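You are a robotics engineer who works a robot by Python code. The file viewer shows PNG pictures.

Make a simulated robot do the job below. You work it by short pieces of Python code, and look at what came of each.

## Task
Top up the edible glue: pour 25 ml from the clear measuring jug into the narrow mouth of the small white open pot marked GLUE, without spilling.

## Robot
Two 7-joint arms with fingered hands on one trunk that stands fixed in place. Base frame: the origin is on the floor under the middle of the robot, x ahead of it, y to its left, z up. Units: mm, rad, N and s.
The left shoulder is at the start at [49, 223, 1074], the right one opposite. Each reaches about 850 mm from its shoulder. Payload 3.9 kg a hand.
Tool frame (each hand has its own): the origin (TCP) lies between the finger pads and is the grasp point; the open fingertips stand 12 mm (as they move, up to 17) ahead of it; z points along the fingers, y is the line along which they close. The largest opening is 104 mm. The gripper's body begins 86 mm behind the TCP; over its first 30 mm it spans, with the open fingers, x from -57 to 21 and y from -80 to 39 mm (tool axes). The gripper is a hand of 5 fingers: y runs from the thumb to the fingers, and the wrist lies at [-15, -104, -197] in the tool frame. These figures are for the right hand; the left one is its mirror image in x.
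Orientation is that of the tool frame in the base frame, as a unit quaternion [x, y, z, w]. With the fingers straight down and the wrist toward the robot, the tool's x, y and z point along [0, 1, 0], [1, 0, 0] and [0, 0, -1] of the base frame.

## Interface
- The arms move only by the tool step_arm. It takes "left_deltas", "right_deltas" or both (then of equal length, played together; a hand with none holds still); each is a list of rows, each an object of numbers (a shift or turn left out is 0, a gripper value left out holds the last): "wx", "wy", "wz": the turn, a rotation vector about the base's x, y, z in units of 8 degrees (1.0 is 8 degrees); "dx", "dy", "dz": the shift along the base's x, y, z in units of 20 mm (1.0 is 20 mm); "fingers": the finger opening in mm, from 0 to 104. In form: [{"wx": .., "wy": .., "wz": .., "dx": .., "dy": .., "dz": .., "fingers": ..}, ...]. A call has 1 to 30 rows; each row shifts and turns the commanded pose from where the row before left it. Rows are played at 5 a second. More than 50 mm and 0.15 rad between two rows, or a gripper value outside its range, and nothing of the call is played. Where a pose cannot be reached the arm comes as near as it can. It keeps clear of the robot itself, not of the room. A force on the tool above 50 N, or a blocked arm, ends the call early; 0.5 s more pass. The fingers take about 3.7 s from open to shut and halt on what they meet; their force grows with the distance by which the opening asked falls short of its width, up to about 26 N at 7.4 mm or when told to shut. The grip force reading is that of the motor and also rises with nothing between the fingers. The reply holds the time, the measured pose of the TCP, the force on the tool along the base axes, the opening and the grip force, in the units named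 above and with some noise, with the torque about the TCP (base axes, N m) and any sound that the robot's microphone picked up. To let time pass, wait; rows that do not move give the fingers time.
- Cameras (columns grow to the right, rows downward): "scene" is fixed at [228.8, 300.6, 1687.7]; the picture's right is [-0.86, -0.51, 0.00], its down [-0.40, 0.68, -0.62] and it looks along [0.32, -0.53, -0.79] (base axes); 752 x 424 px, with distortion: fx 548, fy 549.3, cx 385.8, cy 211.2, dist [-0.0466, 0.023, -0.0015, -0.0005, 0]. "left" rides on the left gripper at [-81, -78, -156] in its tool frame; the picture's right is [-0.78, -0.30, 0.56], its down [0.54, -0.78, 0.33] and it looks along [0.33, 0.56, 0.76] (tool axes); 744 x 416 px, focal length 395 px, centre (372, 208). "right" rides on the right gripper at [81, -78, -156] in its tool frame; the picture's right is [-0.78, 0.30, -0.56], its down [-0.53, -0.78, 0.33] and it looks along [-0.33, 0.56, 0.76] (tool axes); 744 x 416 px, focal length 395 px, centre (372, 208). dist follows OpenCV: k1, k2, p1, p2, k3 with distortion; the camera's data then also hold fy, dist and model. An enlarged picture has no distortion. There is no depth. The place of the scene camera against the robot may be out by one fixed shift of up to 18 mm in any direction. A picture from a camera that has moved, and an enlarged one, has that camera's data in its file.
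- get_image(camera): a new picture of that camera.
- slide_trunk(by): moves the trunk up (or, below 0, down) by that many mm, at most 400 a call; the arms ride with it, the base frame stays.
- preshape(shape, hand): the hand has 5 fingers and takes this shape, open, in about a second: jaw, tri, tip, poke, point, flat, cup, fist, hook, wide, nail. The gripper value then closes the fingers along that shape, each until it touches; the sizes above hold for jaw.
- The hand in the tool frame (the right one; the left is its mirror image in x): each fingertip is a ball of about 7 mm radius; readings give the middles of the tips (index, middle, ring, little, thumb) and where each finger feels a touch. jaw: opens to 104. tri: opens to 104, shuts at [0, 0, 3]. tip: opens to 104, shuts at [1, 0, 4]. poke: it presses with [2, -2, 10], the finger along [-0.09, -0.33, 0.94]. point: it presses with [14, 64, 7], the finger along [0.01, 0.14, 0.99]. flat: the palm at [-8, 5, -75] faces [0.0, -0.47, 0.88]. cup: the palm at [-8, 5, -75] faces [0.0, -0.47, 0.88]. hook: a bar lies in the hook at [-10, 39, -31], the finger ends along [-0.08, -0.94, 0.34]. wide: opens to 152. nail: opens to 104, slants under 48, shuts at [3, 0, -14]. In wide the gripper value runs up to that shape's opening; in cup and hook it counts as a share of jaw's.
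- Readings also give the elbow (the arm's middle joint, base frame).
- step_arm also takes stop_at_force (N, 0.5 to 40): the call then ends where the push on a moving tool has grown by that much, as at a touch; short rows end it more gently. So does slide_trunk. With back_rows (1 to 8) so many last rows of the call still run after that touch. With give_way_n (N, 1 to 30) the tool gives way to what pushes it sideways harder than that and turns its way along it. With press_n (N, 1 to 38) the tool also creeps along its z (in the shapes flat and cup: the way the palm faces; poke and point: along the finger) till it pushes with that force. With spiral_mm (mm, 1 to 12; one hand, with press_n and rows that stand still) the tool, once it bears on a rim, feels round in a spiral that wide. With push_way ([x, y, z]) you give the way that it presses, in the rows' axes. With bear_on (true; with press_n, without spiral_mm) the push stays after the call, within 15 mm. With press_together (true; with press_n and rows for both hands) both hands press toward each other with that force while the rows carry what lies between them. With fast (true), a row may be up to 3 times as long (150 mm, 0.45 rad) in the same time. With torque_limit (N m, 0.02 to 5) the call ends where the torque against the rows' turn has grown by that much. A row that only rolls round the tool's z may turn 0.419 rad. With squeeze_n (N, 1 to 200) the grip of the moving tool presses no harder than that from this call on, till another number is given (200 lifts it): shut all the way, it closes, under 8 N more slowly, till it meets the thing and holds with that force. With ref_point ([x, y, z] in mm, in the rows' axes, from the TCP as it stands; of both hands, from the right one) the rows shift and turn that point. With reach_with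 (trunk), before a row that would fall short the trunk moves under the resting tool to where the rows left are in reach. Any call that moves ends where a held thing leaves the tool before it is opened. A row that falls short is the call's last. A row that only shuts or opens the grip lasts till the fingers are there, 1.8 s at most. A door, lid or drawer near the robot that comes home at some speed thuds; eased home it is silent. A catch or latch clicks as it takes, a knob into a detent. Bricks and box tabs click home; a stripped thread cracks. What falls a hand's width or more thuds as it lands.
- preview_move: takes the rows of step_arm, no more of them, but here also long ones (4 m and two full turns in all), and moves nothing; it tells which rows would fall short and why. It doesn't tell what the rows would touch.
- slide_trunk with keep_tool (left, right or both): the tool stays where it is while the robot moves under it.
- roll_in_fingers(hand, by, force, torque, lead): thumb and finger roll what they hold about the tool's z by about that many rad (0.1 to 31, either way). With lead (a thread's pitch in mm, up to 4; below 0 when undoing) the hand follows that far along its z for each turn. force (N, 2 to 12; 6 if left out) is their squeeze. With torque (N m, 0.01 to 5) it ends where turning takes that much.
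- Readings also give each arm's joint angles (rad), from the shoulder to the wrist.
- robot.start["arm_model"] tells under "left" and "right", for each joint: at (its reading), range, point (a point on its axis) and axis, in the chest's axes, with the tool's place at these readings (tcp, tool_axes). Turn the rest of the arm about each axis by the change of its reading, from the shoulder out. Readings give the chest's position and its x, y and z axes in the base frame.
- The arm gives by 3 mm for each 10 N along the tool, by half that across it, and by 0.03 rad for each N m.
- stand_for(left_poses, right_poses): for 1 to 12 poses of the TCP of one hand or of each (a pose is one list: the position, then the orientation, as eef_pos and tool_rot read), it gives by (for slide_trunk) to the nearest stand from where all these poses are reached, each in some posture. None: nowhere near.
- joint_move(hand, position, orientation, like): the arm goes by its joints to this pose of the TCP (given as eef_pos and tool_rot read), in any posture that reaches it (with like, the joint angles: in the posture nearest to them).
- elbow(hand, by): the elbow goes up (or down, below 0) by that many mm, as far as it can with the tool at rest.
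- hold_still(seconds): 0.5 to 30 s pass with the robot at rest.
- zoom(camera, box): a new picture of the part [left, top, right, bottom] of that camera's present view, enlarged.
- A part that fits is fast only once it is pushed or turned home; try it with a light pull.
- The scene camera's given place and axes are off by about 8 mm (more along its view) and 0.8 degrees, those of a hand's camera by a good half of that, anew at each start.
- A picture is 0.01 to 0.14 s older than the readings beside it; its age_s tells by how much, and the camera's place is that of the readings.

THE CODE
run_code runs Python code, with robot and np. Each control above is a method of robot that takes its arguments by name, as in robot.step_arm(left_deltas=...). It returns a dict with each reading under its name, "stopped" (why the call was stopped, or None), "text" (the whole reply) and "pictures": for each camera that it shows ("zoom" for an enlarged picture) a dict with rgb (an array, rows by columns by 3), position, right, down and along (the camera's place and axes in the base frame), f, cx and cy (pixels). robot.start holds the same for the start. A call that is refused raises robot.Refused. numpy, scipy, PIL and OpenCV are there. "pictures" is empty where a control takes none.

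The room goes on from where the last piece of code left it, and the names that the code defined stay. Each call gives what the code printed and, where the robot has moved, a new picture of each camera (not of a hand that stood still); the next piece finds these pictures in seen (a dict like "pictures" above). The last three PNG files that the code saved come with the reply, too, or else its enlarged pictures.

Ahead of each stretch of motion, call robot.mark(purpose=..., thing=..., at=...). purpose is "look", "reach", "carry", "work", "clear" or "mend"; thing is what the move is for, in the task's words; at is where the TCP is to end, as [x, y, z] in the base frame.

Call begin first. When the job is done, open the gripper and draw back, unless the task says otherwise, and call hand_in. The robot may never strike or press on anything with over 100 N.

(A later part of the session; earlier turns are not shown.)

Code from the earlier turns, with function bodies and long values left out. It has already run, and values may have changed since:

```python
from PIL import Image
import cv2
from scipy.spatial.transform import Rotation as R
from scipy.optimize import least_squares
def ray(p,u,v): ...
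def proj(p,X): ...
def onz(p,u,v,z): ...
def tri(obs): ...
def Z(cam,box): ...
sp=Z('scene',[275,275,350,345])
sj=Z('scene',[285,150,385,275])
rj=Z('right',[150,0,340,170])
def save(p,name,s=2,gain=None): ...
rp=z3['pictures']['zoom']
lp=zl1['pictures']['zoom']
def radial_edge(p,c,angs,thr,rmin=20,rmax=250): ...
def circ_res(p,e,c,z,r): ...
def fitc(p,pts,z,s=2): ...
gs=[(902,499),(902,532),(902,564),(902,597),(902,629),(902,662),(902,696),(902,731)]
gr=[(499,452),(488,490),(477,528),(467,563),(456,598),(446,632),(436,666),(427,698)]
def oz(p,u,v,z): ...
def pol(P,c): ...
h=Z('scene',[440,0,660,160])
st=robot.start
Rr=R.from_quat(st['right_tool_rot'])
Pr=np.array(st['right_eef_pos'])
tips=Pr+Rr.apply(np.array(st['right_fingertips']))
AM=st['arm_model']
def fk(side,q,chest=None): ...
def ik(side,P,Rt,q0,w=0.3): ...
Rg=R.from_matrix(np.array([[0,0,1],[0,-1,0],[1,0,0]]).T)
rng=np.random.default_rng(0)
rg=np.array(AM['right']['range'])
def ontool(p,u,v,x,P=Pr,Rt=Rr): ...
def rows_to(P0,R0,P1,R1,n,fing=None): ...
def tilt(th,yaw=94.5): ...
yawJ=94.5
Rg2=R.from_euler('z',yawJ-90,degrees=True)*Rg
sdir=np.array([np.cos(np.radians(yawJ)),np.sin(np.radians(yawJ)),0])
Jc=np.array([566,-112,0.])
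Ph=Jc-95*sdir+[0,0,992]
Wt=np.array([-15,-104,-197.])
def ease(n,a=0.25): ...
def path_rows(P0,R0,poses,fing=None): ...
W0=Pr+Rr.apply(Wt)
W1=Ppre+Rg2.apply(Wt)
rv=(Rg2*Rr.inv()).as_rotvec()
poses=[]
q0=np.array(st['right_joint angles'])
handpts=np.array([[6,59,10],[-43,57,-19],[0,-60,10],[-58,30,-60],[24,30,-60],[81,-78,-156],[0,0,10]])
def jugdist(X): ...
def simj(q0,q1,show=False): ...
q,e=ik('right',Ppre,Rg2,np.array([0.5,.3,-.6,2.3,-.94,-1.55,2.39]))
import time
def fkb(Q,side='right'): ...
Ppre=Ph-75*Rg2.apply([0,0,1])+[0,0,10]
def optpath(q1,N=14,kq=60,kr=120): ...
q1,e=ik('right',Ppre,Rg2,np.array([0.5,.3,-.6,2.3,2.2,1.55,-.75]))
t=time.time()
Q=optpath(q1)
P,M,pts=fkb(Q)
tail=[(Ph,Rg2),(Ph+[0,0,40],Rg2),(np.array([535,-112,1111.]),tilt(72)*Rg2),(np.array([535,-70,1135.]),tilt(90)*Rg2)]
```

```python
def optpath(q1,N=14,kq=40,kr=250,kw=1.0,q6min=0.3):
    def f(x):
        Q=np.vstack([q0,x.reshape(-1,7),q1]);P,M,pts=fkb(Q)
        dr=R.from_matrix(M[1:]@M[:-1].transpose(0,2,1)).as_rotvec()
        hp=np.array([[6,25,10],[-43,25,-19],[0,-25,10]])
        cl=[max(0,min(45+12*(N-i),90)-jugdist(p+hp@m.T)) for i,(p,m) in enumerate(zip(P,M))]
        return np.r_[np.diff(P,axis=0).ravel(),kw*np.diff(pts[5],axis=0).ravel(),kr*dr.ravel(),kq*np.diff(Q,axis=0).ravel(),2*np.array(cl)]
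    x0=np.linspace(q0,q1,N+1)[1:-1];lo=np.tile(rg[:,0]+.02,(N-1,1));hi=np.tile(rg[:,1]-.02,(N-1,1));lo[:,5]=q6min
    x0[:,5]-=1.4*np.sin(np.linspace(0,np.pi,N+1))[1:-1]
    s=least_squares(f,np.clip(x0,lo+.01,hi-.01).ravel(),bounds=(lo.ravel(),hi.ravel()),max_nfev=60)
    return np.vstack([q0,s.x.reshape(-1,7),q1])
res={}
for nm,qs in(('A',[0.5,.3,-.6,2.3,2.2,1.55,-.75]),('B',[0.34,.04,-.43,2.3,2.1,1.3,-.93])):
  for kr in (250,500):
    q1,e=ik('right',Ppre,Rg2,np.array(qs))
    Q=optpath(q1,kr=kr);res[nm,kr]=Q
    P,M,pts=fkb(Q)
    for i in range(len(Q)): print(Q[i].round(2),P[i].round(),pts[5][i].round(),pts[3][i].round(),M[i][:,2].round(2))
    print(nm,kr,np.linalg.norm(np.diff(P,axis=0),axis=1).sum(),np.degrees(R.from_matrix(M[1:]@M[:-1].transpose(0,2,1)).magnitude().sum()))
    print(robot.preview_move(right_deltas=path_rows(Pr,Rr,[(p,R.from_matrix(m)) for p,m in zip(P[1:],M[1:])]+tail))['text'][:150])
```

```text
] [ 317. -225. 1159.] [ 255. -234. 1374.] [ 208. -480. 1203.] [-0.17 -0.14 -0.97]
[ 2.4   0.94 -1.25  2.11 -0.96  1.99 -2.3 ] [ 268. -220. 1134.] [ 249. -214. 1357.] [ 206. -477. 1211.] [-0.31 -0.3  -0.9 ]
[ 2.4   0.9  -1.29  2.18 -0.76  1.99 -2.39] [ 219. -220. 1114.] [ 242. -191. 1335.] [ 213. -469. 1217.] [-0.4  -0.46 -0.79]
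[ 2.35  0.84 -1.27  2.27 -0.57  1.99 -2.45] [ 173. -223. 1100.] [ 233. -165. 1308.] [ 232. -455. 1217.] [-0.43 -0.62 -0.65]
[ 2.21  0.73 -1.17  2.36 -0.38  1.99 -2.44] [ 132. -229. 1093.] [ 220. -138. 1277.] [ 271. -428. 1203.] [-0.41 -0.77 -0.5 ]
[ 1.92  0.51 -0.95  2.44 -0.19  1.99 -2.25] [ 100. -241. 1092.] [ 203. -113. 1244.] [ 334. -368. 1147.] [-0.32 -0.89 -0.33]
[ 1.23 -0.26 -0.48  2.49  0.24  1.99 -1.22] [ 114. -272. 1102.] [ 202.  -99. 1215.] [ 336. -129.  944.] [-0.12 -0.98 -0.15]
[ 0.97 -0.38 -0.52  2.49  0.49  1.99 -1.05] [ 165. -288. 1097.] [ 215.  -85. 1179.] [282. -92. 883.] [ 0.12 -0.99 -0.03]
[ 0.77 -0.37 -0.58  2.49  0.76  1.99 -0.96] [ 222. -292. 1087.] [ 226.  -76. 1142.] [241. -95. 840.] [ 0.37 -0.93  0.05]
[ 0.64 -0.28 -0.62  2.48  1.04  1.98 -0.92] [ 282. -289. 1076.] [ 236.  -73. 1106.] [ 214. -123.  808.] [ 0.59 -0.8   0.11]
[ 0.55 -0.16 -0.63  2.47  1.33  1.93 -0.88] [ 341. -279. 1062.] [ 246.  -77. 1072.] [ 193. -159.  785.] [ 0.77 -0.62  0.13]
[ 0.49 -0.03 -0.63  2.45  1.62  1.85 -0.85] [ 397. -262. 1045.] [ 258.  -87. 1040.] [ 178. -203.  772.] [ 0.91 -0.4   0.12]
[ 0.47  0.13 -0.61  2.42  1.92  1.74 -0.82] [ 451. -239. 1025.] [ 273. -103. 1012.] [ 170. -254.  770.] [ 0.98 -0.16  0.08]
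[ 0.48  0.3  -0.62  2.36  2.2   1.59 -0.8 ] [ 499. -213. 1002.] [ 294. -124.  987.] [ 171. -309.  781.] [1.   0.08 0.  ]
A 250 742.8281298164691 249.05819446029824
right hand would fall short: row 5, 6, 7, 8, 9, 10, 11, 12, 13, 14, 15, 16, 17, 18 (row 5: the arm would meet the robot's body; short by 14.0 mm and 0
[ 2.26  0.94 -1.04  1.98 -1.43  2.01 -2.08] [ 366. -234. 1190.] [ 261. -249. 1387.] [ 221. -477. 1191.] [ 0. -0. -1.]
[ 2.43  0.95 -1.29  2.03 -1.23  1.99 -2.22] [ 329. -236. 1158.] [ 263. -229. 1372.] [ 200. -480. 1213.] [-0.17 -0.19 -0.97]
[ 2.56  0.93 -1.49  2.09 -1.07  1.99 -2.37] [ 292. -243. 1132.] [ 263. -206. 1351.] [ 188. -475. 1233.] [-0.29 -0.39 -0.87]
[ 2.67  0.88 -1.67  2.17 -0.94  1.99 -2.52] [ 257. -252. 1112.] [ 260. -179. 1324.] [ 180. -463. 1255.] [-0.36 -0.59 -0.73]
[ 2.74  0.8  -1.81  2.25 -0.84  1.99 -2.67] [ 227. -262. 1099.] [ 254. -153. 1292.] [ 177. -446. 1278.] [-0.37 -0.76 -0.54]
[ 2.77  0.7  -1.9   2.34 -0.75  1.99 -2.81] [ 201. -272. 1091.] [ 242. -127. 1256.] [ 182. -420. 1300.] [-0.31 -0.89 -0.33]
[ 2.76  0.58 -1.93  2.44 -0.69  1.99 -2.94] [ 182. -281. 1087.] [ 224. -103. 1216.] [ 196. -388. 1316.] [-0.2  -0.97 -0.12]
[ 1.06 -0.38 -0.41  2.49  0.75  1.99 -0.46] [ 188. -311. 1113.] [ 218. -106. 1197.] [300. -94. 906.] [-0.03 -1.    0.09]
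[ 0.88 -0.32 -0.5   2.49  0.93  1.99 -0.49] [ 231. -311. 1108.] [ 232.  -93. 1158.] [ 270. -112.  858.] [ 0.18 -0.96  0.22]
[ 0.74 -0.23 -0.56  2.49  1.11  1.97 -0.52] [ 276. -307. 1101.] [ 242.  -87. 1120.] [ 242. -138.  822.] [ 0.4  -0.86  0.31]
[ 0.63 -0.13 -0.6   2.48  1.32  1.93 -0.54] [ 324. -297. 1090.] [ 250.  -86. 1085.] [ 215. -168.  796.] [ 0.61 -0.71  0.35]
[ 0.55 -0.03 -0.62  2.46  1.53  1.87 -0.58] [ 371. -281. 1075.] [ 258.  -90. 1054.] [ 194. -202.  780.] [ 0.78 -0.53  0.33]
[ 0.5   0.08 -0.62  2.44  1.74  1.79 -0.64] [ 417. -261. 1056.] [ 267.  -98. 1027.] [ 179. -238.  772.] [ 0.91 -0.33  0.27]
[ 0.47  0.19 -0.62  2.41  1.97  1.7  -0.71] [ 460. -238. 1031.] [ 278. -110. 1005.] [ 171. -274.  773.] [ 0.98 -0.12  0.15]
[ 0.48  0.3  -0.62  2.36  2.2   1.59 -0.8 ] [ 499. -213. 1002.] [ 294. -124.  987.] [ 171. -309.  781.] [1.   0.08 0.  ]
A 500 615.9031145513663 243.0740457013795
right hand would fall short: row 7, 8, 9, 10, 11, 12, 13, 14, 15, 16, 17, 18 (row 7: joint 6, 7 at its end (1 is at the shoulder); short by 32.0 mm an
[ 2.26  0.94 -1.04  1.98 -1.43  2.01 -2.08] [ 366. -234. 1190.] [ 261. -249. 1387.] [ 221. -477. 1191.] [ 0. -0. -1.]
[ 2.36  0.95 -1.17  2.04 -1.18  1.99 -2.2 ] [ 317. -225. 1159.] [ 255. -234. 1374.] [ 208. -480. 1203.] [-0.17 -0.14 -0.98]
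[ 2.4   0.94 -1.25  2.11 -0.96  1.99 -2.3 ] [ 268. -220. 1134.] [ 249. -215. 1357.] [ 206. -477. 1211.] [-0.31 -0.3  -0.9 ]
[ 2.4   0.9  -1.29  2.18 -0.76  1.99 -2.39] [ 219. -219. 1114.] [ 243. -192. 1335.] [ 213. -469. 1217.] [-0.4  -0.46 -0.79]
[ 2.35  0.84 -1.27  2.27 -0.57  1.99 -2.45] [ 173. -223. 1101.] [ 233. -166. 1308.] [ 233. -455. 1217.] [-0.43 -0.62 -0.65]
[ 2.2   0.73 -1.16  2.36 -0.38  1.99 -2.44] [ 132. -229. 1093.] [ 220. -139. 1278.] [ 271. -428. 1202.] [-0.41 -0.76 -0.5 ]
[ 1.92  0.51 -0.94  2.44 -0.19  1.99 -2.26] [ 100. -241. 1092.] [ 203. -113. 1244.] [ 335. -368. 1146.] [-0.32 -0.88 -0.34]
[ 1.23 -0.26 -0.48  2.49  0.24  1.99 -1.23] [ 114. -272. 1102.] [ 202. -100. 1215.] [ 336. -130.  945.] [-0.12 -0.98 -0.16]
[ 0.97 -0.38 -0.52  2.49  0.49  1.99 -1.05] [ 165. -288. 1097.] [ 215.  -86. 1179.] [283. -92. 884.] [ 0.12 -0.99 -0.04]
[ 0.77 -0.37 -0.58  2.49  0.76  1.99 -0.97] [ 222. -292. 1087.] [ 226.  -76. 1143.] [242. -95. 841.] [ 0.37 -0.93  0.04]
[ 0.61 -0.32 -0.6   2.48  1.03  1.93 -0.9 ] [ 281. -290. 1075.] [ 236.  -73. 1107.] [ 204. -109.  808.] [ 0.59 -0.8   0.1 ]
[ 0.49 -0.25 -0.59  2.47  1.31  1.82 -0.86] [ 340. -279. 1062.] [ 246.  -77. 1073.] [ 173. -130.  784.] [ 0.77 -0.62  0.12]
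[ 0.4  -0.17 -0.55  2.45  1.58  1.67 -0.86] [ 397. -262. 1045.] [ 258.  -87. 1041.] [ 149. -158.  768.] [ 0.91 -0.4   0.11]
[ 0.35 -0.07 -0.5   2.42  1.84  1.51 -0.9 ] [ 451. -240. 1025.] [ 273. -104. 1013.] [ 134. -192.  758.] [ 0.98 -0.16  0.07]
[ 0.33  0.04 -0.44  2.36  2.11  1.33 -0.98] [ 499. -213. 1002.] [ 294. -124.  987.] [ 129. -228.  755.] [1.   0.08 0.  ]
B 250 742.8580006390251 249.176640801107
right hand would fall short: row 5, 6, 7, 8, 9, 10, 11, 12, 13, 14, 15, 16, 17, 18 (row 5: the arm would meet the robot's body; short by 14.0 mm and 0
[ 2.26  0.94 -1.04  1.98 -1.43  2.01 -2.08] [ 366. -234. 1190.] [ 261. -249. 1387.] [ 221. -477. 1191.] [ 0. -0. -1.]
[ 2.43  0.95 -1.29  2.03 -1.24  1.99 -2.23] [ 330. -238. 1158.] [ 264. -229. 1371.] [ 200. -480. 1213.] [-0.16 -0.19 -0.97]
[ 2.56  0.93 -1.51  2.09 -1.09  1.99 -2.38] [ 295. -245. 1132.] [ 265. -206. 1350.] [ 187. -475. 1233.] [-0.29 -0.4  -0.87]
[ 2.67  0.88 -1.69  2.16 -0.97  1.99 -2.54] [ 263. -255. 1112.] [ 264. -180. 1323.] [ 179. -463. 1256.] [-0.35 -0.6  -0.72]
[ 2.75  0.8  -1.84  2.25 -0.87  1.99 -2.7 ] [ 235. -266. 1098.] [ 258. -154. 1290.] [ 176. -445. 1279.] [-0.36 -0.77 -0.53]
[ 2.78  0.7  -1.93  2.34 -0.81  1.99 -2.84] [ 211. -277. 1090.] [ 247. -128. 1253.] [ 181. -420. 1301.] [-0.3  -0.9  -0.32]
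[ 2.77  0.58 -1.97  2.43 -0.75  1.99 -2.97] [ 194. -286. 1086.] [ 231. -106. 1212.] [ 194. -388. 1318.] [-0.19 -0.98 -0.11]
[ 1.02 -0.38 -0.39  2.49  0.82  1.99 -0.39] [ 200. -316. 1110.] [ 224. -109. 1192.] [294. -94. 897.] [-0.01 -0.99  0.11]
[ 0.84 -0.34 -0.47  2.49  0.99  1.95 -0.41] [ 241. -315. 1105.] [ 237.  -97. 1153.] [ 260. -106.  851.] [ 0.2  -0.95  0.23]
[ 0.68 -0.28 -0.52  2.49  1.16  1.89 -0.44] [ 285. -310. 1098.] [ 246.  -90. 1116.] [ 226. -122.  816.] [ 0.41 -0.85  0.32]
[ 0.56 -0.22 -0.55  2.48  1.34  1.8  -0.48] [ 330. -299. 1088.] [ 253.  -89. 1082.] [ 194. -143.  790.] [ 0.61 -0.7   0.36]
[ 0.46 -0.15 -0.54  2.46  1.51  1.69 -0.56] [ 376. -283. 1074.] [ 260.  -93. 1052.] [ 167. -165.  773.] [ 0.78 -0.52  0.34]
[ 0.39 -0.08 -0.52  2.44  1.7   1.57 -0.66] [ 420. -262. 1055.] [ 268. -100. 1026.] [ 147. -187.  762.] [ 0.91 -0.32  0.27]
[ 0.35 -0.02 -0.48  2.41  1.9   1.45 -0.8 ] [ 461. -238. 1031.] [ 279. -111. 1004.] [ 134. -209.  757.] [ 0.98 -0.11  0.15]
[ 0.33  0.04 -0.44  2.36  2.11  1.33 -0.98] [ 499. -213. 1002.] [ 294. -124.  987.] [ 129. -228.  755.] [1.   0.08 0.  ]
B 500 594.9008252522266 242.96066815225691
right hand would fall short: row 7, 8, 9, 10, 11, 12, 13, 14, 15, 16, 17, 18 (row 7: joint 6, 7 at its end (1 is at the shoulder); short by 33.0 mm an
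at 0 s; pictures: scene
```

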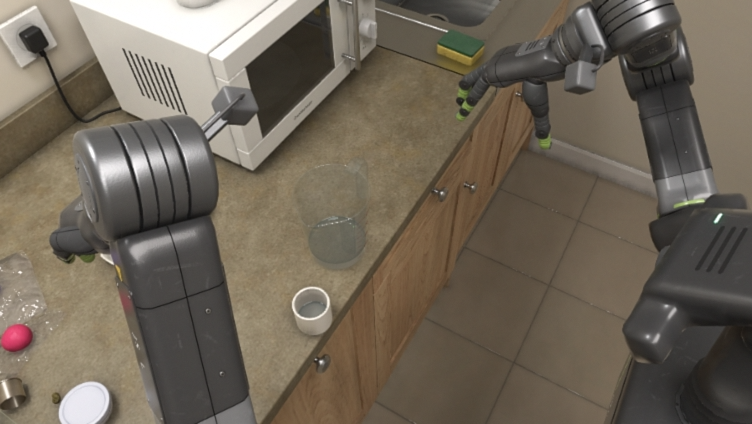

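```python
from scipy.spatial.transform import RotationSpline
from scipy.interpolate import CubicSpline
def Rhand(psi,pitch=0,roll=0): return R.from_euler('z',psi,degrees=True)*R.from_euler('y',-pitch,degrees=True)*R.from_euler('x',-roll,degrees=True)*Rg
def spline_path(keys,n,a=0.12):
    Pk=np.array([k[0] for k in keys],float);Rk=R.concatenate([k[1] for k in keys])
    d=np.hypot(np.linalg.norm(np.diff(Pk,axis=0),axis=1)/400,(Rk[1:]*Rk[:-1].inv()).magnitude());t=np.r_[0,np.cumsum(d)]
    cp=CubicSpline(t,Pk,bc_type='natural');cr_=RotationSpline(t,Rk)
    tt=np.linspace(0,t[-1],400);RR=cr_(tt);L=np.r_[0,np.cumsum(np.hypot(np.linalg.norm(np.diff(cp(tt),axis=0),axis=1)/400,(RR[1:]*RR[:-1].inv()).magnitude()))]
    ts=np.interp(ease(n,a)*L[-1],L,tt)
    return [(cp(x),cr_(x)) for x in ts]
def simik(poses,q,show=True):
    for i,(P,Rt) in enumerate(poses):
        q,e=ik('right',P,Rt,q);f=fk('right',q)[2]
        if show and (i%2 or i==len(poses)-1): print('  ',np.round(P),q.round(2),round(e,1),'W',f[5].round(),'E',f[3].round())
    return q
Ppre=Ph-65*Rg2.apply([0,0,1])+[0,0,3]
cands={}
for nm,(p1,r1,p2,r2) in {'a':(85,0,45,12),'b':(75,5,40,15),'c':(90,10,50,22),'d':(65,5,40,15)}.items():
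    keys=[(Pr,Rr),([485,-265,1055],Rhand(p1,r1*.5-8,r1*.5)),([500,-245,1020],Rhand(p2,r2*.8,r2*.6)),(Ppre,Rg2)]
    poses=spline_path(keys,26);cands[nm]=keys
    rows=path_rows(Pr,Rr,poses)
    print(nm,'rot',sum(8*np.linalg.norm([r['wx'],r['wy'],r['wz']]) for r in rows))
    simik(poses+tail,q0,nm in 'ab')
    print(robot.preview_move(right_deltas=path_rows(Pr,Rr,poses+tail))['text'][:170])
```

```text
a rot 171.7064910057116
   [ 377. -237. 1179.] [ 2.21  0.99 -1.03  1.99 -1.43  1.93 -2.08] 0.0 W [ 272. -268. 1374.] E [ 214. -489. 1175.]
   [ 398. -244. 1156.] [ 2.06  1.14 -1.    1.99 -1.39  1.71 -2.09] 0.0 W [ 297. -319. 1341.] E [ 188. -514. 1137.]
   [ 420. -252. 1133.] [ 1.9   1.28 -1.    1.96 -1.29  1.45 -2.15] 0.0 W [ 326. -372. 1296.] E [ 155. -533. 1105.]
   [ 441. -258. 1110.] [ 1.74  1.39 -1.04  1.91 -1.12  1.18 -2.27] 0.0 W [ 352. -417. 1241.] E [ 124. -543. 1086.]
   [ 461. -263. 1087.] [ 1.58  1.47 -1.1   1.88 -0.88  0.91 -2.45] 0.0 W [ 370. -448. 1174.] E [ 101. -547. 1076.]
   [ 478. -266. 1065.] [ 1.41  1.52 -1.17  1.9  -0.53  0.61 -2.75] 0.0 W [ 372. -459. 1102.] E [  84. -550. 1071.]
   [ 490. -263. 1047.] [ 0.13  1.44 -0.01  2.01 -0.33  0.32 -3.  ] 0.0 W [ 352. -439. 1039.] E [  69. -548. 1029.]
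   [ 495. -258. 1035.] [ 0.01  1.24  0.06  2.16 -0.5  -0.02 -3.  ] 0.0 W [ 324. -396.  995.] E [  56. -534.  967.]
   [ 499. -250. 1025.] [ 0.09  1.17 -0.16  2.29 -0.66 -0.46 -3.  ] 0.0 W [ 302. -339.  967.] E [  63. -524.  942.]
   [ 502. -239. 1015.] [ 0.67  1.23 -0.91  2.39 -0.69 -1.08 -3.  ] 0.0 W [ 288. -272.  957.] E [ 123. -526.  971.]
   [ 505. -227. 1006.] [ 1.37  1.04 -1.67  2.42 -0.51 -1.69 -3.  ] 0.0 W [ 286. -204.  965.] E [ 220. -497. 1011.]
   [ 508. -216.  998.] [ 1.49  0.84 -1.74  2.36 -0.31 -2.01 -3.  ] 12.3 W [ 300. -156.  975.] E [ 275. -455. 1020.]
   [ 509. -212.  995.] [ 1.48  0.83 -1.7   2.32 -0.27 -2.01 -3.  ] 31.4 W [ 312. -153.  976.] E [ 278. -452. 1017.]
   [ 573. -207. 1032.] [ 1.66  0.69 -1.71  2.13 -0.07 -2.01 -3.  ] 3.3 W [ 370. -121. 1017.] E [ 314. -416. 1057.]
   [ 535.  -70. 1135.] [ 2.86 -0.4  -2.57  2.37  0.73 -1.94 -3.  ] 96.0 W [ 263.  -52. 1047.] E [ 185.  -85. 1338.]
right hand would fall short: row 14, 24, 25, 26, 27, 29, 30 (row 14: joint 7 at its end (1 is at the shoulder); short by 8.0 mm and 0.122 rad; another posture of the arm 
b rot 166.6237179364132
   [ 376. -237. 1179.] [ 2.21  0.99 -1.03  2.   -1.44  1.93 -2.07] 0.0 W [ 270. -266. 1374.] E [ 214. -489. 1175.]
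   [ 397. -244. 1158.] [ 2.08  1.14 -1.    2.02 -1.42  1.72 -2.06] 0.0 W [ 288. -314. 1341.] E [ 186. -515. 1138.]
   [ 418. -252. 1136.] [ 1.92  1.3  -1.    2.01 -1.34  1.44 -2.08] 0.0 W [ 310. -363. 1297.] E [ 149. -534. 1106.]
   [ 437. -258. 1115.] [ 1.77  1.43 -1.05  2.   -1.22  1.14 -2.15] 0.0 W [ 329. -405. 1244.] E [ 111. -545. 1088.]
   [ 456. -263. 1093.] [ 1.64  1.53 -1.13  1.99 -1.03  0.82 -2.27] 0.0 W [ 342. -434. 1182.] E [  82. -550. 1080.]
   [ 473. -266. 1072.] [ 1.53  1.59 -1.26  2.02 -0.74  0.48 -2.53] 0.0 W [ 344. -444. 1114.] E [  63. -551. 1077.]
   [ 486. -265. 1053.] [ 2.67  1.65 -2.57  2.1  -0.31  0.16 -3.  ] 1.9 W [ 330. -427. 1050.] E [  54. -551. 1051.]
   [ 493. -260. 1039.] [ 2.42  1.56 -2.57  2.21 -1.2  -0.42 -2.15] 0.0 W [ 314. -386.  997.] E [  70. -551. 1069.]
   [ 498. -252. 1027.] [ 2.19  1.36 -2.56  2.3  -0.95 -1.   -2.41] 0.0 W [ 299. -331.  961.] E [ 128. -541. 1096.]
   [ 501. -241. 1016.] [ 2.    1.1  -2.46  2.37 -0.7  -1.52 -2.57] 0.0 W [ 290. -265.  947.] E [ 206. -510. 1104.]
   [ 505. -228. 1006.] [ 1.88  0.89 -2.28  2.4  -0.38 -1.89 -2.68] 0.0 W [ 288. -200.  958.] E [ 267. -467. 1099.]
   [ 508. -216.  998.] [ 1.48  0.84 -1.74  2.35 -0.32 -2.01 -3.  ] 13.5 W [ 301. -156.  973.] E [ 275. -455. 1018.]
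   [ 509. -212.  995.] [ 1.48  0.83 -1.7   2.32 -0.27 -2.01 -3.  ] 31.4 W [ 312. -153.  976.] E [ 278. -452. 1017.]
   [ 573. -207. 1032.] [ 1.66  0.69 -1.71  2.13 -0.07 -2.01 -3.  ] 3.3 W [ 370. -121. 1017.] E [ 314. -416. 1057.]
   [ 535.  -70. 1135.] [ 2.86 -0.4  -2.57  2.37  0.73 -1.94 -3.  ] 96.0 W [ 263.  -52. 1047.] E [ 185.  -85. 1338.]
right hand would fall short: row 14, 15, 16, 17, 18, 19, 24, 25, 26, 27, 29, 30 (row 14: joint 7 at its end (1 is at the shoulder); short by 5.0 mm and 0.052 rad; another
c rot 186.5995239830647
right hand would fall short: row 24, 25, 26, 27, 29, 30 (row 24: joint 6, 7 at its end (1 is at the shoulder); short by 3.0 mm and 0.052 rad; another posture of the arm r
d rot 159.488399717537
right hand would fall short: row 15, 16, 17, 18, 19, 20, 21, 22, 23, 24, 25, 26, 27, 28, 29, 30 (row 15: the arm can't take that pose from this posture; short by 9.0 mm a
at 0 s; pictures: scene
```

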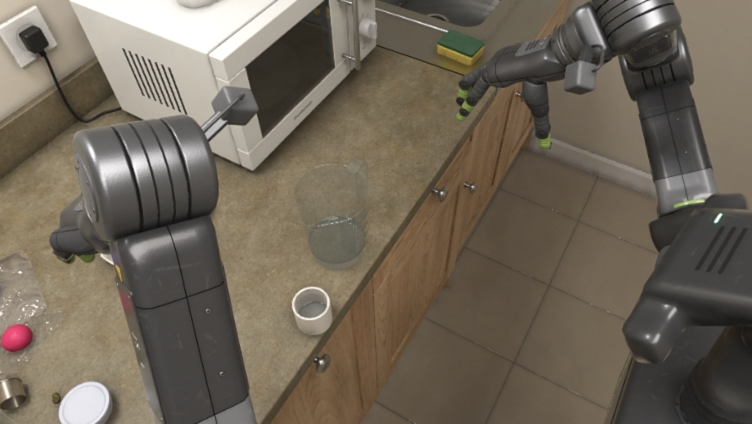

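```python
def sdist(X):
    r=np.hypot(X[...,0]-566,X[...,1]+112)-62;dz=X[...,2]-1064
    d1=np.hypot(np.maximum(r,0),np.maximum(dz,0))+np.minimum(np.maximum(r,dz),0)
    d2=np.linalg.norm(np.maximum(np.abs(X-[572,-190,985])-[12,22,72],0),axis=-1)
    a=470-X[...,0];b=X[...,2]-915
    d3=np.hypot(np.maximum(a,0),np.maximum(b,0))+np.minimum(np.maximum(a,b),0)
    return np.minimum(np.minimum(d1,d2),np.minimum(d3,740-X[...,0]))
sph=np.array([[6,25,3],[-43,25,-15],[0,-25,3],[-17,25,-70],[81,-78,-156],[-15,-60,-140],[-15,-104,-197]]);rad=np.array([8,8,8,42,30,45,70])
def optpath(q1,N=16,kq=60,kr=120,kw=0.8,dip=0):
    P1,M1,_=fkb(q1[None]);c1=sdist(P1[0]+sph@M1[0].T)-rad
    need=np.minimum(c1[None]+10*np.arange(N,-1,-1)[:,None],70)
    def f(x):
        Q=np.vstack([q0,x.reshape(-1,7),q1]);P,M,pts=fkb(Q)
        dr=R.from_matrix(M[1:]@M[:-1].transpose(0,2,1)).as_rotvec()
        cl=np.maximum(0,need-(sdist(P[:,None]+np.einsum('nij,kj->nki',M,sph))-rad))
        return np.r_[np.diff(P,axis=0).ravel(),kw*np.diff(pts[5],axis=0).ravel(),kr*dr.ravel(),kq*np.diff(Q,axis=0).ravel(),2*cl.ravel(),np.maximum(0,330-P[:,0])]
    x0=np.linspace(q0,q1,N+1)[1:-1];lo=np.tile(rg[:,0]+.1,(N-1,1));hi=np.tile(rg[:,1]-.1,(N-1,1))
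    x0[:,5]-=dip*np.sin(np.linspace(0,np.pi,N+1))[1:-1]
    s=least_squares(f,np.clip(x0,lo+.01,hi-.01).ravel(),bounds=(lo.ravel(),hi.ravel()),max_nfev=80)
    return np.vstack([q0,s.x.reshape(-1,7),q1]),s.cost
for nm,qs,dip in(('A',[0.4,.15,-.5,2.3,2.15,1.4,-.85],1.7),('B',[0.4,.15,-.5,2.3,-1,-1.4,2.3],0)):
    q1,e=ik('right',Ppre,Rg2,np.array(qs))
    Q,c=optpath(q1,dip=dip);res[nm]=Q
    P,M,pts=fkb(Q)
    for i in range(len(Q)): print(Q[i].round(2),P[i].round(),pts[5][i].round(),pts[3][i].round(),M[i][:,2].round(2))
    print(nm,c,np.linalg.norm(np.diff(P,axis=0),axis=1).sum(),np.degrees(R.from_matrix(M[1:]@M[:-1].transpose(0,2,1)).magnitude().sum()))
    print(robot.preview_move(right_deltas=path_rows(Pr,Rr,[(p,R.from_matrix(m)) for p,m in zip(P[1:],M[1:])]+tail))['text'][:150])
```

```text
[ 2.26  0.94 -1.04  1.98 -1.43  2.01 -2.08] [ 366. -234. 1190.] [ 261. -249. 1387.] [ 221. -477. 1191.] [ 0. -0. -1.]
[ 2.18  1.01 -1.03  1.95 -1.25  1.89 -1.83] [ 359. -211. 1171.] [ 288. -279. 1372.] [ 214. -491. 1169.] [-0.17  0.31 -0.93]
[ 2.07  1.08 -1.03  1.94 -1.07  1.75 -1.62] [ 351. -189. 1159.] [ 315. -306. 1346.] [ 205. -504. 1144.] [-0.31  0.59 -0.75]
[ 1.95  1.15 -1.03  1.94 -0.88  1.6  -1.43] [ 345. -169. 1154.] [ 340. -330. 1309.] [ 193. -515. 1119.] [-0.4   0.79 -0.46]
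[ 1.81  1.21 -1.03  1.96 -0.68  1.44 -1.29] [ 341. -153. 1154.] [ 361. -347. 1265.] [ 180. -523. 1097.] [-0.41  0.9  -0.13]
[ 1.65  1.25 -1.02  1.98 -0.47  1.29 -1.19] [ 341. -142. 1159.] [ 376. -356. 1214.] [ 168. -529. 1077.] [-0.35  0.92  0.2 ]
[ 1.49  1.28 -1.02  2.02 -0.22  1.16 -1.12] [ 345. -136. 1165.] [ 384. -356. 1162.] [ 159. -532. 1060.] [-0.21  0.85  0.48]
[ 1.32  1.28 -1.    2.06  0.05  1.07 -1.1 ] [ 353. -135. 1172.] [ 384. -348. 1110.] [ 154. -533. 1042.] [-0.01  0.73  0.69]
[ 1.15  1.26 -0.97  2.11  0.33  1.01 -1.09] [ 366. -139. 1175.] [ 379. -331. 1062.] [ 154. -530. 1022.] [0.21 0.57 0.79]
[ 1.    1.21 -0.93  2.16  0.62  0.99 -1.1 ] [ 382. -147. 1175.] [ 367. -308. 1021.] [ 156. -524.  997.] [0.43 0.42 0.8 ]
[ 0.85  1.13 -0.89  2.21  0.89  1.   -1.11] [ 401. -158. 1168.] [ 352. -280.  987.] [ 159. -513.  965.] [0.62 0.28 0.73]
[ 0.72  1.01 -0.84  2.24  1.14  1.04 -1.09] [ 422. -171. 1155.] [ 338. -248.  962.] [ 164. -493.  925.] [0.76 0.18 0.62]
[ 0.62  0.87 -0.79  2.27  1.36  1.09 -1.06] [ 443. -186. 1134.] [ 324. -215.  947.] [ 165. -465.  883.] [0.87 0.11 0.48]
[ 0.53  0.71 -0.74  2.3   1.58  1.16 -1.03] [ 463. -199. 1107.] [ 311. -184.  943.] [ 162. -428.  842.] [0.94 0.08 0.34]
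[ 0.46  0.54 -0.67  2.32  1.78  1.24 -0.98] [ 481. -209. 1074.] [ 302. -157.  949.] [ 156. -381.  806.] [0.97 0.06 0.21]
[ 0.42  0.35 -0.6   2.33  1.97  1.32 -0.93] [ 496. -214. 1036.] [ 300. -136.  962.] [ 151. -326.  779.] [0.99 0.07 0.1 ]
[ 0.39  0.16 -0.5   2.32  2.14  1.42 -0.87] [ 509. -212.  995.] [ 304. -123.  980.] [ 147. -264.  763.] [1.   0.08 0.  ]
A 37751.99332289635 402.5421911634425 369.95734224327134
every row is in reach
right fingertips at the last pose, as now bent (base frame): [[536.0, -64.0, 1195.0], [539.0, -81.0, 1196.0], [536.0, -98.0, 119
[ 2.26  0.94 -1.04  1.98 -1.43  2.01 -2.08] [ 366. -234. 1190.] [ 261. -249. 1387.] [ 221. -477. 1191.] [ 0. -0. -1.]
[ 2.16  1.02 -0.99  2.02 -1.38  1.87 -1.72] [ 375. -214. 1176.] [ 271. -274. 1364.] [ 212. -494. 1164.] [-0.01  0.35 -0.94]
[ 2.03  1.11 -0.93  2.07 -1.32  1.7  -1.37] [ 384. -194. 1166.] [ 280. -296. 1336.] [ 198. -509. 1136.] [ 0.02  0.65 -0.76]
[ 1.89  1.19 -0.88  2.13 -1.28  1.5  -1.04] [ 394. -178. 1160.] [ 287. -314. 1302.] [ 180. -522. 1110.] [ 0.09  0.87 -0.49]
[ 1.72  1.28 -0.83  2.18 -1.23  1.26 -0.73] [ 404. -165. 1157.] [ 293. -326. 1264.] [ 158. -533. 1088.] [ 0.19  0.96 -0.19]
[ 1.54  1.35 -0.78  2.24 -1.19  0.99 -0.43] [ 415. -155. 1155.] [ 297. -332. 1225.] [ 137. -540. 1073.] [0.32 0.94 0.11]
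[ 1.35  1.39 -0.74  2.3  -1.15  0.7  -0.16] [ 427. -150. 1155.] [ 300. -332. 1184.] [ 121. -543. 1062.] [0.47 0.81 0.34]
[ 1.16  1.4  -0.69  2.35 -1.13  0.39  0.1 ] [ 439. -148. 1154.] [ 302. -325. 1144.] [ 114. -544. 1052.] [0.61 0.62 0.5 ]
[ 0.98  1.37 -0.66  2.38 -1.12  0.1   0.35] [ 450. -152. 1152.] [ 303. -314. 1105.] [ 117. -542. 1035.] [0.74 0.39 0.55]
[ 0.83  1.29 -0.62  2.41 -1.13 -0.17  0.59] [ 461. -159. 1148.] [ 304. -297. 1069.] [ 127. -535. 1005.] [0.84 0.18 0.52]
[ 0.7   1.16 -0.6   2.41 -1.15 -0.41  0.82] [ 470. -171. 1142.] [ 304. -277. 1036.] [ 138. -520.  964.] [0.91 0.02 0.42]
[ 0.6   1.01 -0.58  2.41 -1.16 -0.63  1.04] [ 478. -186. 1131.] [ 302. -252. 1009.] [ 146. -495.  916.] [ 0.96 -0.08  0.29]
[ 0.52  0.84 -0.56  2.41 -1.17 -0.83  1.26] [ 482. -202. 1115.] [ 299. -225.  990.] [ 150. -460.  870.] [ 0.98 -0.11  0.15]
[ 0.47  0.66 -0.56  2.41 -1.15 -1.    1.49] [ 487. -212. 1091.] [ 294. -196.  979.] [ 151. -417.  829.] [ 1.   -0.06  0.03]
[ 0.43  0.49 -0.55  2.39 -1.12 -1.16  1.73] [ 493. -216. 1063.] [ 293. -168.  975.] [ 151. -367.  796.] [ 1.    0.01 -0.02]
[ 0.4   0.31 -0.53  2.36 -1.08 -1.3   1.99] [ 500. -217. 1030.] [ 296. -143.  976.] [ 148. -315.  774.] [ 1.    0.06 -0.03]
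[ 0.39  0.16 -0.5   2.32 -1.   -1.42  2.27] [ 509. -212.  995.] [ 304. -123.  980.] [ 147. -265.  763.] [1.   0.08 0.  ]
B 38535.31076034035 337.56150934883334 411.37256706954514
right hand would fall short: row 14 (row 14: the arm would meet the robot's body; short by 29.0 mm and 0.471 rad; another posture of the arm reaches t
at 0 s; pictures: scene
```

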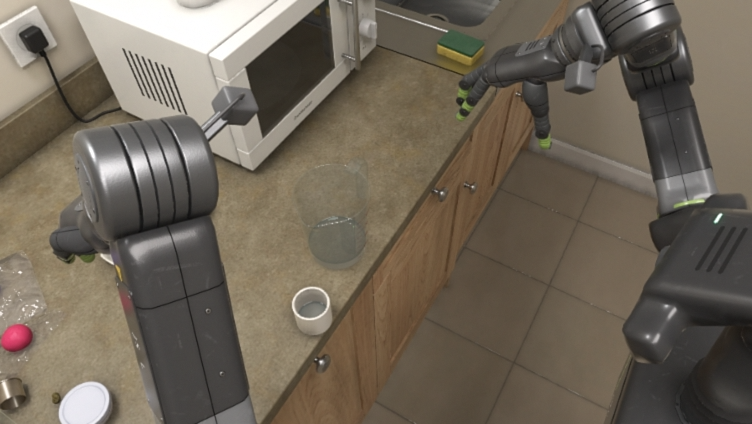

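```python
Q=res['A'];cq=CubicSpline(np.linspace(0,1,len(Q)),Q)
P,M,pts=fkb(cq(ease(30,0.13)))
s=ease(30,0.13);off=Pr-fkb(Q[:1])[0][0]
poses=[(p+off*(1-k),R.from_matrix(m)) for p,m,k in zip(P,M,s)];poses[-1]=(Ppre,Rg2)
fing=[float(max(28,104-4*(i+1))) for i in range(30)]
rows=path_rows(Pr,Rr,poses,fing)
print(max(np.radians(8)*np.linalg.norm([r['wx'],r['wy'],r['wz']]) for r in rows))
pv=robot.preview_move(right_deltas=rows)['text'];print(pv)
if pv.startswith('every row'):
    robot.mark(purpose='reach',thing='clear measuring jug',at=[float(x) for x in Ph])
    r=robot.step_arm(right_deltas=rows,fast=True);print(r['text'])
```

```text
0.25228486970882075
every row is in reach
right fingertips at the last pose, as now bent (base frame): [[515.0, -269.0, 1003.0], [516.0, -270.0, 986.0], [512.0, -270.0, 969.0], [493.0, -270.0, 954.0], [505.0, -153.0, 997.0]]
time_s: 7.0
left_eef_pos: [580.3, 173.7, 1240.2]
left_tool_rot: [0.707, 0.707, -0.001, -0.001]
left_wrist_force: [-0.9, -0.1, 0.3]
left_moment: [-0.01, 0.01, -0.01]
left_finger_gap: 103.5
left_grip_force: 0.0
left_shape: jaw
left_fingertips: [[-5.8, 58.0, 2.7], [10.8, 59.0, 4.3], [28.0, 60.6, -0.2], [42.9, 56.7, -19.0], [-0.2, -59.2, 2.1]]
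left_joint angles: [2.075, 0.328, -0.819, 1.077, 0.981, -1.981, 0.522]
left_elbow: [339.6, 318.4, 1198.8]
right_eef_pos: [508.5, -211.4, 997.1]
right_tool_rot: [0.706, 0.028, 0.707, -0.028]
right_wrist_force: [0.2, -1.1, -0.1]
right_moment: [0.02, 0.03, 0.0]
right_finger_gap: 29.0
right_grip_force: 0.0
right_shape: jaw
right_fingertips: [[6.8, 21.4, 4.0], [-10.6, 21.4, 3.6], [-26.5, 22.3, -0.1], [-42.9, 23.3, -11.6], [0.0, -21.7, 2.5]]
right_joint angles: [0.611, 0.442, -0.761, 2.33, 2.274, 1.733, -0.658]
right_elbow: [199.1, -350.3, 811.2]
right joints allow a turn about the tool's z of: [1.396, -2.967]
trunk travel left (down, up): [-195.0, 196.0]
chest position: [12.1, -0.1, 1078.3]
chest axes: [[0.9902, 0.0, -0.1395], [0.0, 1.0, 0.0], [0.1395, 0.0, 0.9902]]
at 7 s; pictures: scene, right
```

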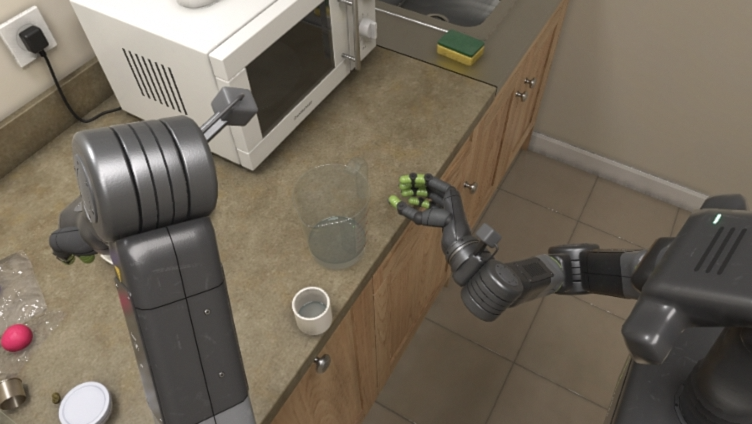

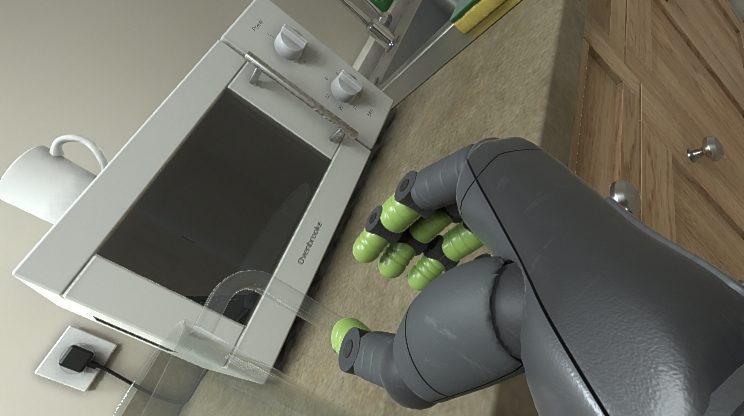

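```python
r1=r
ra=Z('right',[160,220,440,416]);sa=Z('scene',[290,150,470,275])
P1=np.array(r['right_eef_pos']);R1=R.from_quat(r['right_tool_rot'])
def jugmodel():
    a=np.radians(np.arange(-180,180,4));rr=57.8+11.8*np.exp(-(np.degrees(a)/18)**2)
    rim=np.c_[rr*np.cos(a),rr*np.sin(a),a*0+148]
    base=np.c_[48.5*np.cos(a),48.5*np.sin(a),a*0+2]
    hh=[(-x,138) for x in np.arange(57,80,3)]+[(-80-15*np.sin(t),123+15*np.cos(t)) for t in np.linspace(0,np.pi/2,7)]+[(-95,z) for z in np.arange(120,26,-4)]
    hd=np.array([(x,s*10,z) for x,z in hh for s in(-1,1)])
    return rim,base,hd
def draw(p,sets,name,s=2,gain=None):
    im=cv2.resize(p['rgb'],None,fx=s,fy=s,interpolation=cv2.INTER_CUBIC)
    if gain: im=np.clip((im.astype(float)-gain[0])*255/(gain[1]-gain[0]),0,255).astype(np.uint8)
    for X,col,rd in sets:
        for u,v in proj(p,X):
            if abs(u)<5000 and abs(v)<5000: cv2.circle(im,(int(round((u+.5)*s-.5)),int(round((v+.5)*s-.5))),rd,col,-1)
    Image.fromarray(im).save(name)
RJ=R.from_euler('z',yawJ,degrees=True);PJ=np.array([566,-112,912.])
JM=np.vstack(jugmodel())
sets=[(PJ+RJ.apply(JM),(0,255,255),1),(P1+R1.apply(np.array(r['right_fingertips'])),(255,0,0),3)]
draw(ra,sets,'a.png',gain=(30,190));draw(sa,sets,'b.png',gain=(40,180))
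```

```text
at 7 s; pictures: a.png, b.png
```

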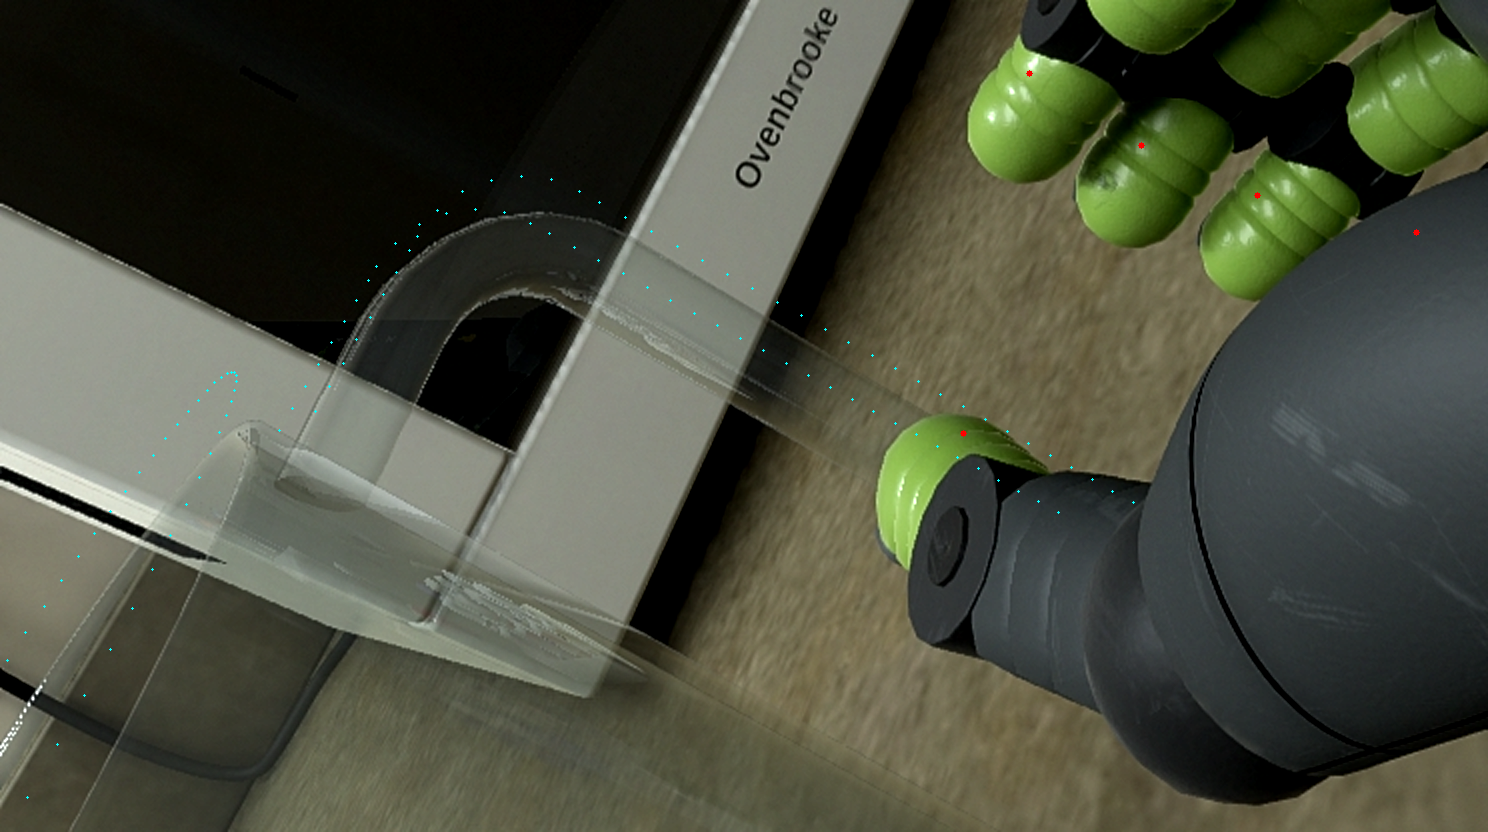

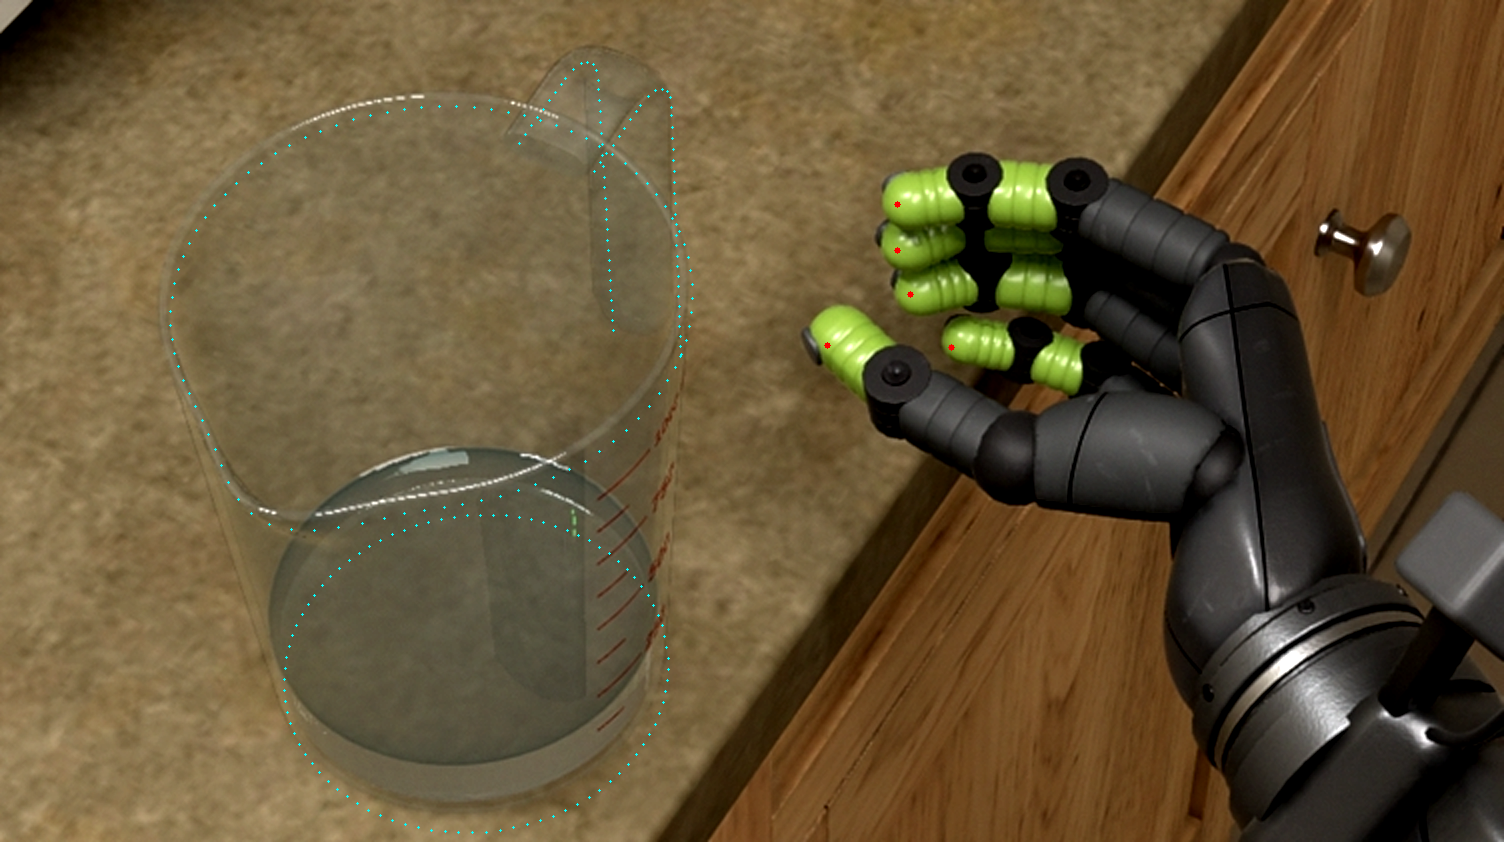

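```python
def corr(p,x):
    B=np.array([p['right'],p['down'],p['along']]).T
    B2=B@R.from_rotvec(np.radians(x[3:6])).as_matrix()
    q=dict(p);q['position']=p['position']+B@x[:3];q['right'],q['down'],q['along']=B2.T;return q
def h2(uv): return (np.array(uv,float)+.5)/2-.5
tips1=P1+R1.apply(np.array(r1['right_fingertips']))
known=[('right',ra,h2((1025,124)),tips1[0]),('right',ra,h2((1131,191)),tips1[1]),('right',ra,h2((1252,247)),tips1[2]),('right',ra,h2((950,487)),tips1[4]),
 ('scene',sa,h2((909,199)),tips1[0]),('scene',sa,h2((907,244)),tips1[1]),('scene',sa,h2((919,289)),tips1[2]),('scene',sa,h2((837,334)),tips1[4]),
 ('scene',h,h2((280,618)),tips[0]),('scene',h,h2((716,757)),tips[4])]
unk={}
for i,(a,b) in enumerate(zip(gs,gr)):
    if i in(0,3,7): unk['g%d'%i]=[('scene',sj,h2(a)),('right',rj,h2(b))]
unk['pot']=[('scene',sp,proj(sp,[528.6,14.75,960])[0]),('right',rp,proj(rp,[525.57,25.57,960])[0]),('left',lp,proj(lp,[530.34,16.03,960])[0])]
unk['rim']=[('scene',sj,proj(sj,[569.6,-113.9,1060])[0]),('right',rj,proj(rj,[564,-112.7,1060])[0])]
unk['water']=[('scene',sj,proj(sj,[570.8,-116.1,935])[0]),('right',rj,proj(rj,[567.1,-113,935])[0])]
unk['mw']=[('scene',sj,h2((197,137))),('right',rj,h2((1143,230))),('right',ra,h2((590,697)))]
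unk['hroot']=[('scene',sj,h2((851,153))),('right',rj,h2((1012,469))),('right',ra,h2((322,492)))]
unk['hbot']=[('scene',sj,h2((938,315))),('right',rj,h2((973,782)))]
sl=Z('scene',[0,310,150,424]);sm=Z('scene',[190,0,400,175]);rm=Z('right',[180,0,420,180]);ll=Z('left',[320,140,450,320])
save(sl,'a.png');save(ll,'b.png')
names=list(unk)
def ba():
    names=list(unk)
    X0=np.array([tri([(p,*uv) for c,p,uv in unk[n]])[0] for n in names])
    def f(x):
        C={'scene':x[:6],'right':x[6:12],'left':x[12:18]};X=x[18:].reshape(-1,3);o=[]
        def e(c,p,uv,Y):
            q=corr(p,C[c]);return (proj(q,Y)[0]-uv)/q['f']*((Y-q['position'])@q['along'])
        for c,p,uv,Y in known:o.append(e(c,p,uv,Y)/1.0)
        for n,Y in zip(names,X):
            for c,p,uv in unk[n]:o.append(e(c,p,uv,Y)/(1.0 if n in('hroot','hbot','mw') else 0.4))
        o.append(x[:18]/np.array([6,6,9,.5,.5,.5]+[3,3,4,.3,.3,.3]*2))
        return np.concatenate(o)
    s=least_squares(f,np.r_[np.zeros(18),X0.ravel()]);cov=np.linalg.inv(s.jac.T@s.jac)
    print(s.x[:18].reshape(3,6).round(2));print(s.fun.round(1))
    sd=np.sqrt(np.diag(cov))[18:].reshape(-1,3)
    for n,Y,d in zip(names,s.x[18:].reshape(-1,3),sd):print(n,Y.round(1),d.round(1))
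    return {'scene':s.x[:6],'right':s.x[6:12],'left':s.x[12:18]},dict(zip(names,s.x[18:].reshape(-1,3)))
CAL,PT=ba()
```

```text
[[-0.17  3.76  0.69  0.12 -0.16  0.16]
 [ 0.58 -5.46  4.83 -0.19  0.12  0.  ]
 [-0.7   2.64 -0.11 -0.15 -0.04  0.14]]
[-0.5 -0.8  0.5 -0.2  0.1 -0.9  0.2  0.6 -0.3 -0.7  0.2 -0.3  0.5 -0.7
  0.1  0.7  0.3  0.  -0.1  0.5  0.   0.   0.  -0.  -0.1 -0.1 -0.1  0.1
 -0.  -0.  -0.   0.   0.1  0.1  0.2 -0.1 -0.   0.1  0.   0.   0.  -0.
 -0.3 -0.4 -0.4  0.3 -0.2  0.3 -0.   0.2 -0.2 -0.2 -0.4  0.5  0.4  0.7
 -0.5 -0.   0.4  0.8  0.7 -0.5 -0.   0.6  0.1  0.2 -0.3  0.3  0.2 -1.8
  1.2 -0.6  0.4  0.  -0.2  0.9 -0.  -0.5 -0.1  0.5]
g0 [ 516.2  -95.9 1034.5] [1.2 1.2 2. ]
g3 [519.1 -97.  994. ] [1.2 1.2 2.2]
g7 [523.2 -98.5 933.1] [1.3 1.3 2.5]
pot [526.8  20.5 967.2] [1.5 1.3 2.7]
rim [ 572.2 -113.1 1056.5] [1.3 1.2 1.9]
water [ 573.  -113.9  933.7] [1.4 1.3 2.4]
mw [ 803.3 -170.3  924.1] [2.6 1.2 2.2]
hroot [ 577.4 -169.7 1043.1] [1.4 1.1 1.4]
hbot [ 580.1 -207.   943.2] [2.  1.7 3.1]
at 7 s; pictures: a.png, b.png
```

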